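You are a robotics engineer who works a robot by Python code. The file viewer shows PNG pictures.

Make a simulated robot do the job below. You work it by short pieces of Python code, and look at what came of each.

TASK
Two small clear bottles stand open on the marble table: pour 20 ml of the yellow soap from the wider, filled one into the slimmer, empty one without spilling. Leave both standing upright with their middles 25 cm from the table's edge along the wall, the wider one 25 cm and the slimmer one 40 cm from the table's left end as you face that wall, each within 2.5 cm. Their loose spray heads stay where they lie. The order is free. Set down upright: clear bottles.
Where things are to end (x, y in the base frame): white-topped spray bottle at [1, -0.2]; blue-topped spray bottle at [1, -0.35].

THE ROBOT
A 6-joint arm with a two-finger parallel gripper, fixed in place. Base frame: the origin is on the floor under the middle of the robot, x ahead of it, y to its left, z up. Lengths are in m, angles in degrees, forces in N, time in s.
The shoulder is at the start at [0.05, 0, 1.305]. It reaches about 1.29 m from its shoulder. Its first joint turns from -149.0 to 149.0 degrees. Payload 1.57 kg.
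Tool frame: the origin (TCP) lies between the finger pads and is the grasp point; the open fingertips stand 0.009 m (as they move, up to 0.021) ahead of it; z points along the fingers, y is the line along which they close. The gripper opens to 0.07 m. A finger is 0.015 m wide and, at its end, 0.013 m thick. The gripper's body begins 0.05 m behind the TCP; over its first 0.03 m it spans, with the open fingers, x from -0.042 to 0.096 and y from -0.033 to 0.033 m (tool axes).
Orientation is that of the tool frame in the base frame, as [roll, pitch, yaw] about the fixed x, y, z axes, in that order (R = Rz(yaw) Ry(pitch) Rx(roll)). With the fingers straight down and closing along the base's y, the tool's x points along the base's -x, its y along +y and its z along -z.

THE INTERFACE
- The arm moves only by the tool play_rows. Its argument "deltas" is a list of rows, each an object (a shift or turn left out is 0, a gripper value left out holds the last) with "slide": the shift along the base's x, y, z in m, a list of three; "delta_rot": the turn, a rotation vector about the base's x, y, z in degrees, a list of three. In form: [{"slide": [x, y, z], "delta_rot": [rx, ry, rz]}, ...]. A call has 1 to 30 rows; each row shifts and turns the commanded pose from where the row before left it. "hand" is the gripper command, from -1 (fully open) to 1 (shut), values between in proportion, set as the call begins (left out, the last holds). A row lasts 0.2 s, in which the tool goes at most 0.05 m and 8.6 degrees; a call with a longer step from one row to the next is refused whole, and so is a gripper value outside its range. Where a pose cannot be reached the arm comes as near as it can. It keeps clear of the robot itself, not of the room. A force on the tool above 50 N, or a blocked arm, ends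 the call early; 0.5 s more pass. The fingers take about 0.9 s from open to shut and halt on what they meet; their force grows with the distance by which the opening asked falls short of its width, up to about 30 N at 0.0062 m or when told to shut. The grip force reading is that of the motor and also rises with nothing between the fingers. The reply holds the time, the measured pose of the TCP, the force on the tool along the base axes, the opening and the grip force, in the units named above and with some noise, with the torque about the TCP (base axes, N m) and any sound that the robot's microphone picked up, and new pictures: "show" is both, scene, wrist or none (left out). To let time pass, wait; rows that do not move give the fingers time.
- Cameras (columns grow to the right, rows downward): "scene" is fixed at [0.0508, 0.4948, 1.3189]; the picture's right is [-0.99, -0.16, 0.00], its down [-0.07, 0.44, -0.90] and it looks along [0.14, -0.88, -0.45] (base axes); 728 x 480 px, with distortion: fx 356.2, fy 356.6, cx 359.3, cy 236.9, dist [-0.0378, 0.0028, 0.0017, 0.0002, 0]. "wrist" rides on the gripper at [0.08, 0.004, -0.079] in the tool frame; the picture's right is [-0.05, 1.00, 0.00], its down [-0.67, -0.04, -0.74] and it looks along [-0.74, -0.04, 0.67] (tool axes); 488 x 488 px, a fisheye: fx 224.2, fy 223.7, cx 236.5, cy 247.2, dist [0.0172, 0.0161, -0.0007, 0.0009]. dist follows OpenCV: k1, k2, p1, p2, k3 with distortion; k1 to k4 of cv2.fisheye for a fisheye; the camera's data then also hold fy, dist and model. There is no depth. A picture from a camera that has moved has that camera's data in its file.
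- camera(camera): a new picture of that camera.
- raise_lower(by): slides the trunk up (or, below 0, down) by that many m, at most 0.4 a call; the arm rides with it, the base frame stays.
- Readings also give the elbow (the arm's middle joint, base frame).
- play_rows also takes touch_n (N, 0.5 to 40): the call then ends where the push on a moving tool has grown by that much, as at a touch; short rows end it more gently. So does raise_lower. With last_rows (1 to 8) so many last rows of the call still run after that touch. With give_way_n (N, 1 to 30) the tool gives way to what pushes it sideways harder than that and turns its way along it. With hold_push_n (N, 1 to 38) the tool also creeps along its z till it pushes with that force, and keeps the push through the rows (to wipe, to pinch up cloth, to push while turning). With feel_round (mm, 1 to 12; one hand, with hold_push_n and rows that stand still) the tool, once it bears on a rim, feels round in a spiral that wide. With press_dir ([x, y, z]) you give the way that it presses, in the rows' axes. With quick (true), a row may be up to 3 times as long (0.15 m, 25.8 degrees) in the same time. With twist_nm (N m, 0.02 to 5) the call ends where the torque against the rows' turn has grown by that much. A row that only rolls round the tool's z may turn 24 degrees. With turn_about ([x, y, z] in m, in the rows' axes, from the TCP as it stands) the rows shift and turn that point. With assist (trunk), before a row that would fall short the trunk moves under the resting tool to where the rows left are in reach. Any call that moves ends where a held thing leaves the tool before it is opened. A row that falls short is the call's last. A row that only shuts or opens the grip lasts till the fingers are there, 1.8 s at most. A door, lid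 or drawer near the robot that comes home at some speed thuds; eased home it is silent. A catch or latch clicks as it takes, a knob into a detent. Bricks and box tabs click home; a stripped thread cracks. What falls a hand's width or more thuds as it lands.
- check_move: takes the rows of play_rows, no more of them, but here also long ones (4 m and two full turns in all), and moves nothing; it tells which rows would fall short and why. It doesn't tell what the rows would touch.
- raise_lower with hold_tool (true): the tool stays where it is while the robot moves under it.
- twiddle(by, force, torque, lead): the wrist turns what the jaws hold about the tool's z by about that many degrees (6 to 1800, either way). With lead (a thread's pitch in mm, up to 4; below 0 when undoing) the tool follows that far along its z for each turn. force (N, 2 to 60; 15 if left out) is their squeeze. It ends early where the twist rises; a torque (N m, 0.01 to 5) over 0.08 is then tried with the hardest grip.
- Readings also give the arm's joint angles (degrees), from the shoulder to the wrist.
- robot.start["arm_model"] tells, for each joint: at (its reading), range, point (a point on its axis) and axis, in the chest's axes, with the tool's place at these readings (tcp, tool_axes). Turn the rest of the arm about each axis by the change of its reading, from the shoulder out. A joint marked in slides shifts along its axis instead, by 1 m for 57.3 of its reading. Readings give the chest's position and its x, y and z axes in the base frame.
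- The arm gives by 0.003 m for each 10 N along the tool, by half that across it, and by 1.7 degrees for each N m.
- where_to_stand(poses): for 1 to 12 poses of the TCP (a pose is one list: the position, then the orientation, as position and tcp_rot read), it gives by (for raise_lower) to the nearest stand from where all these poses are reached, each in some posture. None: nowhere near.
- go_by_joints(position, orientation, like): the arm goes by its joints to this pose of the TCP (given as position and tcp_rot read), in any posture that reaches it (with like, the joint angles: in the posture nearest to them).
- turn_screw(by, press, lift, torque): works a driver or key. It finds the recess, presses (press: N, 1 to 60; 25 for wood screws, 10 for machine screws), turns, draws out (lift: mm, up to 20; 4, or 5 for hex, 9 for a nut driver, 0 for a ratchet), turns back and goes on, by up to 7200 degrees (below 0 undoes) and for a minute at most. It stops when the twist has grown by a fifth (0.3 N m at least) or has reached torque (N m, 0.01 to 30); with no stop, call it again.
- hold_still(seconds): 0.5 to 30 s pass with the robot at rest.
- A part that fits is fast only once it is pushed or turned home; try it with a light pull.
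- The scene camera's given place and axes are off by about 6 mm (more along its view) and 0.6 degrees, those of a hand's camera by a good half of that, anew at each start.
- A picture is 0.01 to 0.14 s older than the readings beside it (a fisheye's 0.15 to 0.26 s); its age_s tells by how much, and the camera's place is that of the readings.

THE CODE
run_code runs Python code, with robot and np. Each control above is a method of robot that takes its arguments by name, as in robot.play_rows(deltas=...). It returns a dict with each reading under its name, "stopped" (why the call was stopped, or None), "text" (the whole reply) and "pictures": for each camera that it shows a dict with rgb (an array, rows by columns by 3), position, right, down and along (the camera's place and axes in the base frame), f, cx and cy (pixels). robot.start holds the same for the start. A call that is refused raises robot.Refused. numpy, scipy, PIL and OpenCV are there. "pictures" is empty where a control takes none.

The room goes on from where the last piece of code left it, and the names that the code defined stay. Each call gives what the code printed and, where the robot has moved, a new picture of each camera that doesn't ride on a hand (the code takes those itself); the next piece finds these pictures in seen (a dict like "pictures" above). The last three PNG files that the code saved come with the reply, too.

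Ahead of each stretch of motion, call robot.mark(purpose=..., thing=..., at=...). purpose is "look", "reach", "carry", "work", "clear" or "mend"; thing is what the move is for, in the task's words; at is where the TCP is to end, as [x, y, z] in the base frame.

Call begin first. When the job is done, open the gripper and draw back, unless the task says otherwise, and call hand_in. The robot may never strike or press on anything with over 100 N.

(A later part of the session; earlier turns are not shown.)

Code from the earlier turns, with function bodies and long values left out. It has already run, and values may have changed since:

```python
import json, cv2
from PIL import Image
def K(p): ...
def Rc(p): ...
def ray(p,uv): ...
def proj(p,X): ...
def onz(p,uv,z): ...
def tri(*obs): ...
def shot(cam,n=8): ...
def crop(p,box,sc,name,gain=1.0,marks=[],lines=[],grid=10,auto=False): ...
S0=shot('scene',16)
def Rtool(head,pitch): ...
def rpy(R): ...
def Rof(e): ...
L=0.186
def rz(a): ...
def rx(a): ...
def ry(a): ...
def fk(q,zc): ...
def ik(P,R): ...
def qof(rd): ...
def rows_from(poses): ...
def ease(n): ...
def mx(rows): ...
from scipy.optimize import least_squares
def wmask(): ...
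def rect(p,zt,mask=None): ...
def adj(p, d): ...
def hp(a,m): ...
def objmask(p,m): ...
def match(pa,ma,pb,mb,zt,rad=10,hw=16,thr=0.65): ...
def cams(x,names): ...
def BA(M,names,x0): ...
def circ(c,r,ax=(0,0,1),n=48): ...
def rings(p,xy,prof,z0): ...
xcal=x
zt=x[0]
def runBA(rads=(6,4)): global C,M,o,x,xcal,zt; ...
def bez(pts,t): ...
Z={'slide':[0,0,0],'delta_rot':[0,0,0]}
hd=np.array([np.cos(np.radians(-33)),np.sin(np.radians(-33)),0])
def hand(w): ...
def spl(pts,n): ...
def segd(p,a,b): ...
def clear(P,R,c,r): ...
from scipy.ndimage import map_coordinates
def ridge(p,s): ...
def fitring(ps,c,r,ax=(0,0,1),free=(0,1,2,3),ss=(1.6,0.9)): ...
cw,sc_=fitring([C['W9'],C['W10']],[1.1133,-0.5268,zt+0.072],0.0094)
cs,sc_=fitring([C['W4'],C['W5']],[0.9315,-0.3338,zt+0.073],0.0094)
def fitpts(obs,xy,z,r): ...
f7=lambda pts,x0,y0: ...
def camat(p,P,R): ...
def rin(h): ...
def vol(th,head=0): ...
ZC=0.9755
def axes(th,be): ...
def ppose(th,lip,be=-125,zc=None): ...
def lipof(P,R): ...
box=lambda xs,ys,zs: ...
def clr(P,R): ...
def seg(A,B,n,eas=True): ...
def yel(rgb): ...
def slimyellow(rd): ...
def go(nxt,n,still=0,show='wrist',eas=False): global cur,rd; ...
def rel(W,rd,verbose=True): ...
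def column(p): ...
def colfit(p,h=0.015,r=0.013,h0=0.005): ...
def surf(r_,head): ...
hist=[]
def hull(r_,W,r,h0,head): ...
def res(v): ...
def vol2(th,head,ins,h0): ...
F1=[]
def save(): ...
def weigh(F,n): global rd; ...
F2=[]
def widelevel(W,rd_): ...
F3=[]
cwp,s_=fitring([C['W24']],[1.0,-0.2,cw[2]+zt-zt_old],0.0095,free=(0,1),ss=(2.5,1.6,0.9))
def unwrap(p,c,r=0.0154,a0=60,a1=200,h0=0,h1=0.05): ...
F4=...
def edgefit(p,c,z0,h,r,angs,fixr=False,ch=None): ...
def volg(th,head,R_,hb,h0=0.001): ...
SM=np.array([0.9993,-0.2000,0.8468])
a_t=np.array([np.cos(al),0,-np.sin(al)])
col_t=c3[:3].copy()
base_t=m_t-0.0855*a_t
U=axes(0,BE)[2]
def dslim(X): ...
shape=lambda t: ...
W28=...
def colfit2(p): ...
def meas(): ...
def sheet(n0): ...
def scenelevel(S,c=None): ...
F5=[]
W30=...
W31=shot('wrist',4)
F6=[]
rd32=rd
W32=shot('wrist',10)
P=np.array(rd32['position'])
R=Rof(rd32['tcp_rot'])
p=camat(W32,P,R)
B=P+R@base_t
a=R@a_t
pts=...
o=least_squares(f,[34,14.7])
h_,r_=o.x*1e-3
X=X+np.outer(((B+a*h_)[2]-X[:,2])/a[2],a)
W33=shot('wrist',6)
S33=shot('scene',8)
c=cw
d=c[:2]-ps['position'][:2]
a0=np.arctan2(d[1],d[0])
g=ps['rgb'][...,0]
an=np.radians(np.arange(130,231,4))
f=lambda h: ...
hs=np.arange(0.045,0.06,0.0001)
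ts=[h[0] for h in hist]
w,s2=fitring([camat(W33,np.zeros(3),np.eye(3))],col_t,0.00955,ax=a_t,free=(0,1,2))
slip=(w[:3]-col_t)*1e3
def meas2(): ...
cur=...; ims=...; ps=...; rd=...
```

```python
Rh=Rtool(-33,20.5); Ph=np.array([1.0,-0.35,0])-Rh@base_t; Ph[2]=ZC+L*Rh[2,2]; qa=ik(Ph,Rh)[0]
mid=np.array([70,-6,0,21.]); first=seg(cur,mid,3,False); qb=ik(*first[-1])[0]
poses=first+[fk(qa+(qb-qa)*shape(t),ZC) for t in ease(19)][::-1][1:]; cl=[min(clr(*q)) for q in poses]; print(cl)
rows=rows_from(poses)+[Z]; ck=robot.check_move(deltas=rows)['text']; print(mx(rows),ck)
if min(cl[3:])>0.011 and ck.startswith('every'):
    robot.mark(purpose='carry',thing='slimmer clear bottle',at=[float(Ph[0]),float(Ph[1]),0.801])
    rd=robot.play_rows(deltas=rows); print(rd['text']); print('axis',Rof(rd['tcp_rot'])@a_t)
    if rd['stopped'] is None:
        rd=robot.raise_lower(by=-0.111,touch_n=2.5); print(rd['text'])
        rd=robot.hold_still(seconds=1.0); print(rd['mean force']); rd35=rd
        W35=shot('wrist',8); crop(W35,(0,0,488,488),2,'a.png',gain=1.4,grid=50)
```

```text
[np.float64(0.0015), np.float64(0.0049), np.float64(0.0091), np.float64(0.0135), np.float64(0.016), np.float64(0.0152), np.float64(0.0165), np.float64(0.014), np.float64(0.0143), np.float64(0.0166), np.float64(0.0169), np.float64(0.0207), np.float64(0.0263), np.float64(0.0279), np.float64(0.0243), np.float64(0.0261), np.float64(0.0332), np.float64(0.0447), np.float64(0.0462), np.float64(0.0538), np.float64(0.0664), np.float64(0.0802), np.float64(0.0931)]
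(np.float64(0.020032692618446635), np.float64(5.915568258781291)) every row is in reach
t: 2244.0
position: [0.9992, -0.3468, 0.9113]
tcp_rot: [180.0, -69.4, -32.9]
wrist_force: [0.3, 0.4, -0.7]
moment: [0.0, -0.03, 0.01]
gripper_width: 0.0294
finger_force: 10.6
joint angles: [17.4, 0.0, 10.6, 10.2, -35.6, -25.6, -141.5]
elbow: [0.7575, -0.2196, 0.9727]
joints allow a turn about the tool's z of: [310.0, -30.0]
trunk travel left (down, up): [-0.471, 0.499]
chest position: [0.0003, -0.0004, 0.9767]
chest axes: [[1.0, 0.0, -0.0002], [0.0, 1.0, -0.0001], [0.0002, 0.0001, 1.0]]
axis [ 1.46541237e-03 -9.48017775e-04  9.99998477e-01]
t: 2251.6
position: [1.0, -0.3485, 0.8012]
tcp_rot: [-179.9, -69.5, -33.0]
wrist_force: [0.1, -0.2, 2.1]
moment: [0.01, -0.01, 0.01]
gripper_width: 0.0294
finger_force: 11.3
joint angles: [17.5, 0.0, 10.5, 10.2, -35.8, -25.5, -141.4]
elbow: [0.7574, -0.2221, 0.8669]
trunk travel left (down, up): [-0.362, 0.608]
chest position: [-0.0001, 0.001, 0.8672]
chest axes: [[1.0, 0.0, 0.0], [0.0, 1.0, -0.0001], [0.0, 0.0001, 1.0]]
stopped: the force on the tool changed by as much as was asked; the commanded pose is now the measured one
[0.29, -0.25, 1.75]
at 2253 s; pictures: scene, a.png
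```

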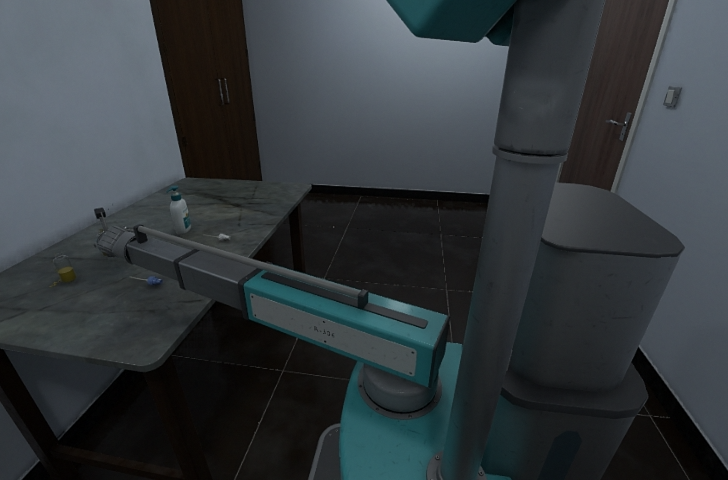

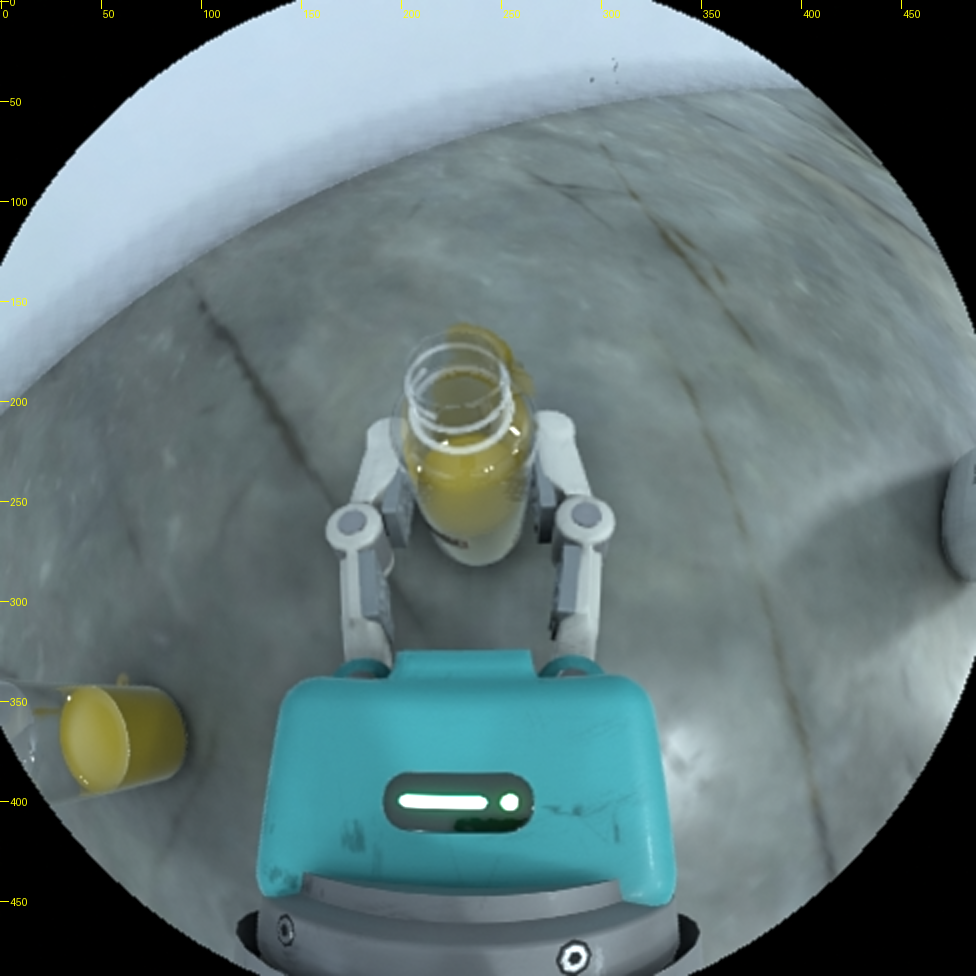

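```python
Pc=np.array([0.9995,-0.348,0.8012]); E=Pc-0.09*hd
robot.mark(purpose='clear',thing='slimmer clear bottle',at=(E+[0,0,0.15]).tolist())
rd=robot.play_rows(deltas=[Z]*2,hand=-1); print(rd['gripper_width'],rd['stopped'])
if rd['gripper_width']>0.06:
    rd=robot.play_rows(deltas=rows_from([(Pc+(E-Pc)*t,Rh) for t in ease(6)])); print(rd['position'],rd['stopped']); rd36=rd
    W36=shot('wrist',8)
    rd=robot.raise_lower(by=0.15); print(rd['position'],rd['stopped'])
    rd=robot.hold_still(seconds=30); print(rd['text']); rd37=rd
    W37=shot('wrist',10); S37=shot('scene',12)
    ps=adj(S37,xcal[1:7]); print('wide level',scenelevel(S37))
    crop(ps,(40,215,130,295),12,'a.png',gain=2.2,grid=5,lines=rings(ps,cwp,[(0.0179,0.0316),(0.0085,0.0857)],zt)+rings(ps,(1.0,-0.351),[(0.0146,0.034),(0.0085,0.0857)],zt))
    crop(W37,(0,0,488,488),2,'b.png',gain=1.4,grid=50)
    p=camat(W36,rd36['position'],Rof(rd36['tcp_rot']))
    c,s_=fitring([p],[1.0,-0.351,cs[2]],0.00955,free=(0,1),ss=(2.5,1.6,0.9)); print('slim',c,s_,edgefit(p,c,zt,0.035,0.0146,np.arange(120,240,3),ch=0),edgefit(p,c,zt,0.035,0.0146,np.arange(-60,60,3),ch=0))
    crop(p,(180,55,280,205),7,'c.png',gain=1.6,lines=rings(p,c,[(0.0146,0.034),(0.00955,0.0727),(0.015,0.001)],zt))
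    for nm,b in {'blue':(125,270,166,288),'white':(198,228,234,244),'pump':(163,182,194,236)}.items():
        A=S0['rgb'][b[1]:b[3],b[0]:b[2]].mean(2).astype(np.float32); Bq=S37['rgb'][b[1]-6:b[3]+6,b[0]-6:b[2]+6].mean(2).astype(np.float32); m=cv2.matchTemplate(Bq,A,cv2.TM_CCOEFF_NORMED); print(nm,np.array(np.unravel_index(m.argmax(),m.shape))-6,m.max().round(2))
```

```text
0.07 None
[0.9259, -0.2989, 0.8008] None
[0.9251, -0.2985, 0.951] None
t: 2288.0
position: [0.9251, -0.2985, 0.9511]
tcp_rot: [-179.9, -69.6, -33.2]
wrist_force: [0.0, 0.3, -0.3]
mean force: [-0.04, 0.03, -0.03]
moment: [0.03, -0.01, 0.01]
gripper_width: 0.07
finger_force: 0.1
joint angles: [15.6, 0.0, 8.1, 7.8, -38.9, -26.6, -137.9]
elbow: [0.6836, -0.1774, 1.0154]
trunk travel left (down, up): [-0.512, 0.458]
chest position: [-0.0002, 0.0003, 1.0167]
chest axes: [[1.0, 0.0, -0.0001], [0.0, 1.0, 0.0], [0.0001, 0.0, 1.0]]
wide level [np.float64(31.5), np.float64(31.9)]
slim [ 1.00127556 -0.34892229  0.83375723  0.00955   ] 10.712639831108588 (np.float64(35.5), np.float64(10.06)) (np.float64(35.3), np.float64(9.44))
blue [0 0] 1.0
white [-1 -6] 0.05
pump [2 5] 0.21
at 2288 s; pictures: scene, a.png, b.png, c.png
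```

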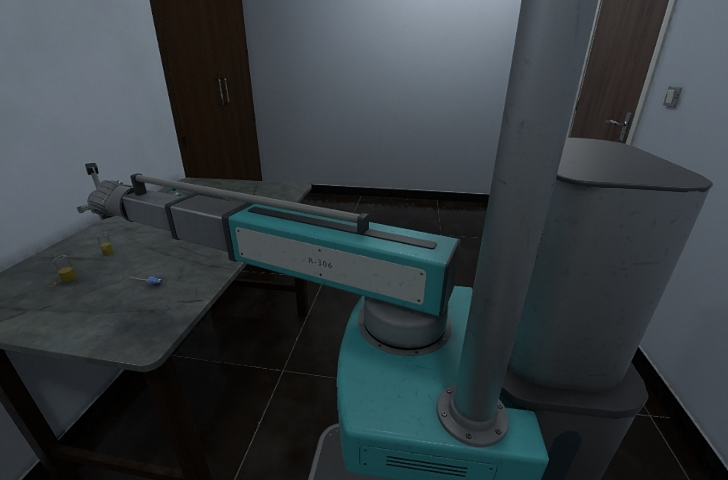

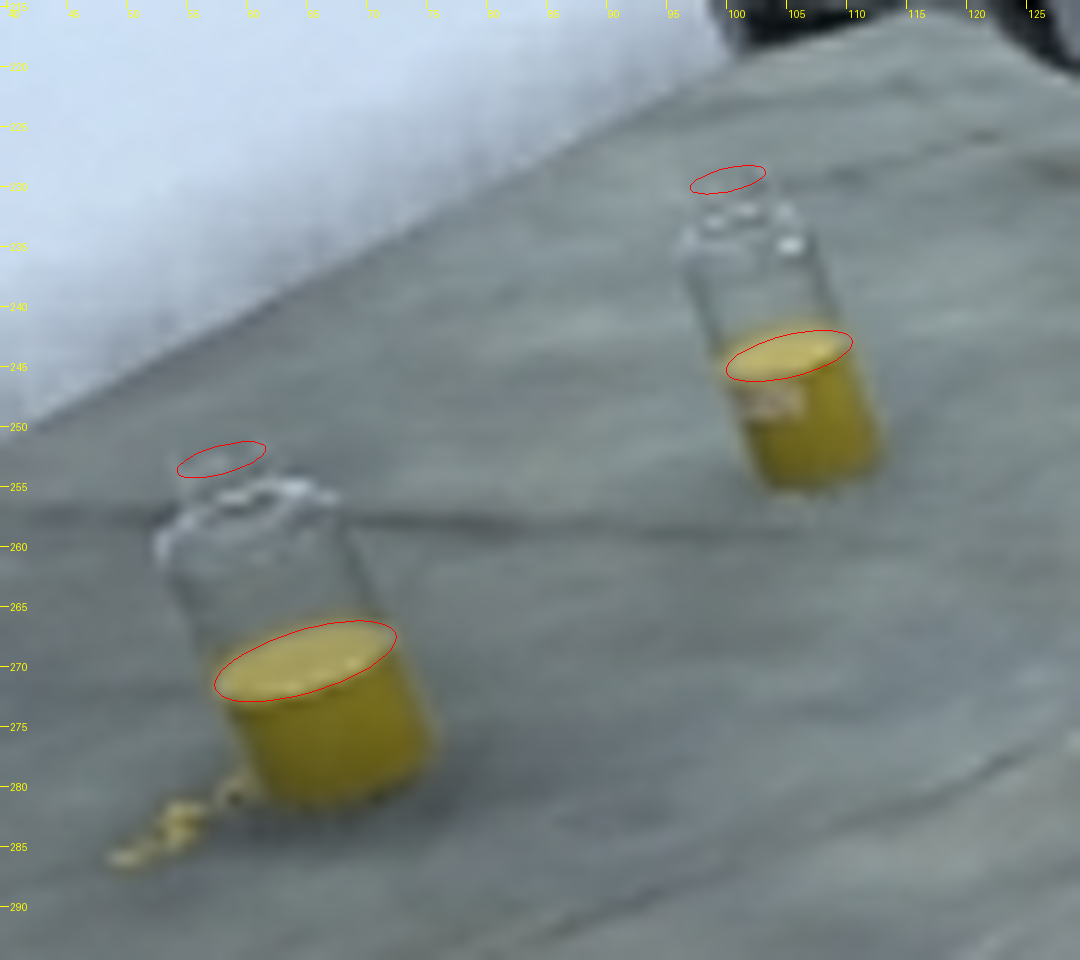

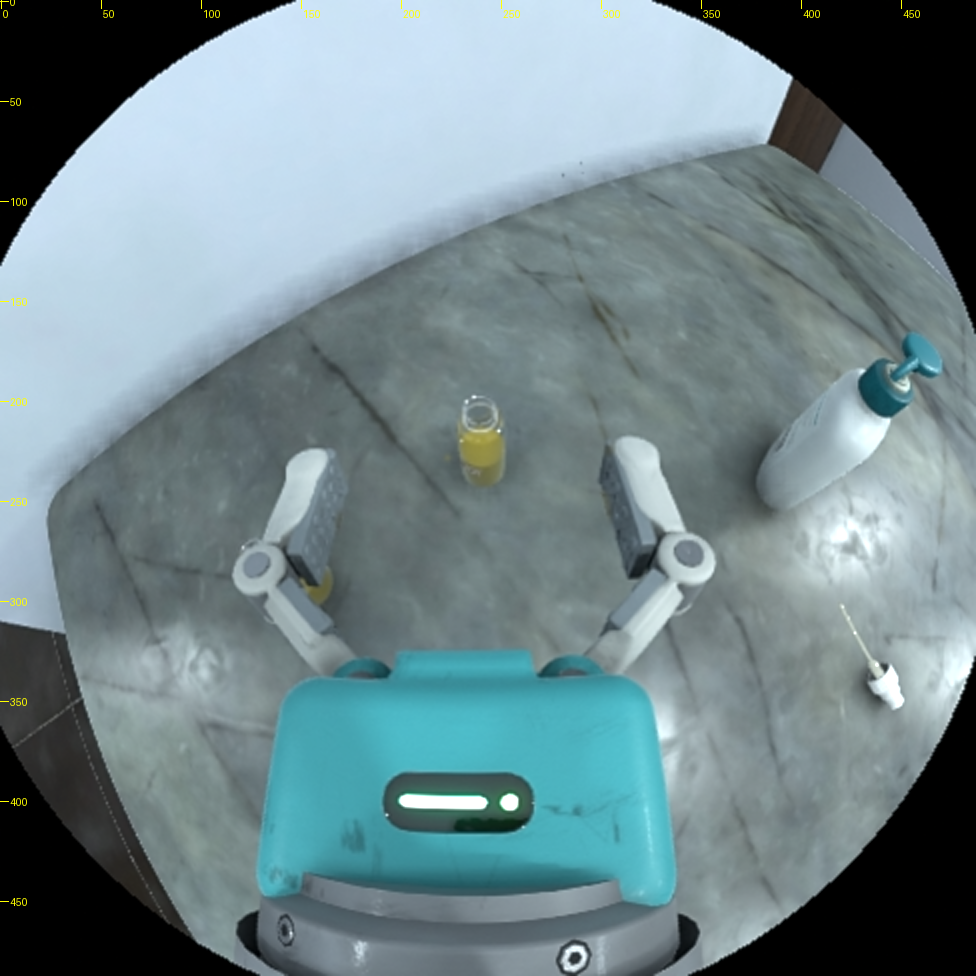

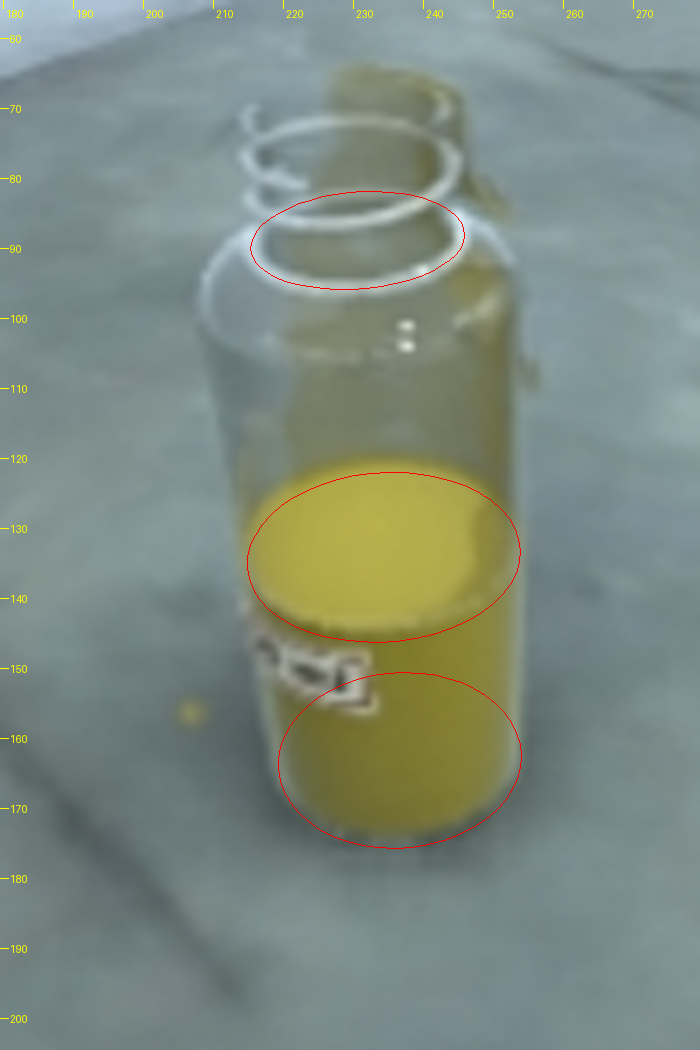

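```python
p=camat(W37,rd37['position'],Rof(rd37['tcp_rot']))
print('white tip',onz(p,(420.5,302),0.7746).round(3),'was (0.755,-0.505)')
print('white root',onz(p,(438.5,335),0.7734).round(3),'was (0.698,-0.503)')
print('pump top',onz(p,(461,176),0.926).round(3),'was (0.858,-0.549)')
print('wall edge',onz(p,[(150,149),(250,103)],zt).round(3),'left end',onz(p,[(30,330),(50,385)],zt).round(3))
```

```text
white tip [ 0.754 -0.504  0.775] was (0.755,-0.505)
white root [ 0.69  -0.499  0.773] was (0.698,-0.503)
pump top [ 0.86  -0.546  0.926] was (0.858,-0.549)
wall edge [[ 1.269 -0.308  0.761]
 [ 1.268 -0.557  0.761]] left end [[1.071 0.065 0.761]
 [0.964 0.059 0.761]]
at 2288 s; pictures: none, as the robot has not moved
```

Request:
hand_in()

```text
Handed in.
```

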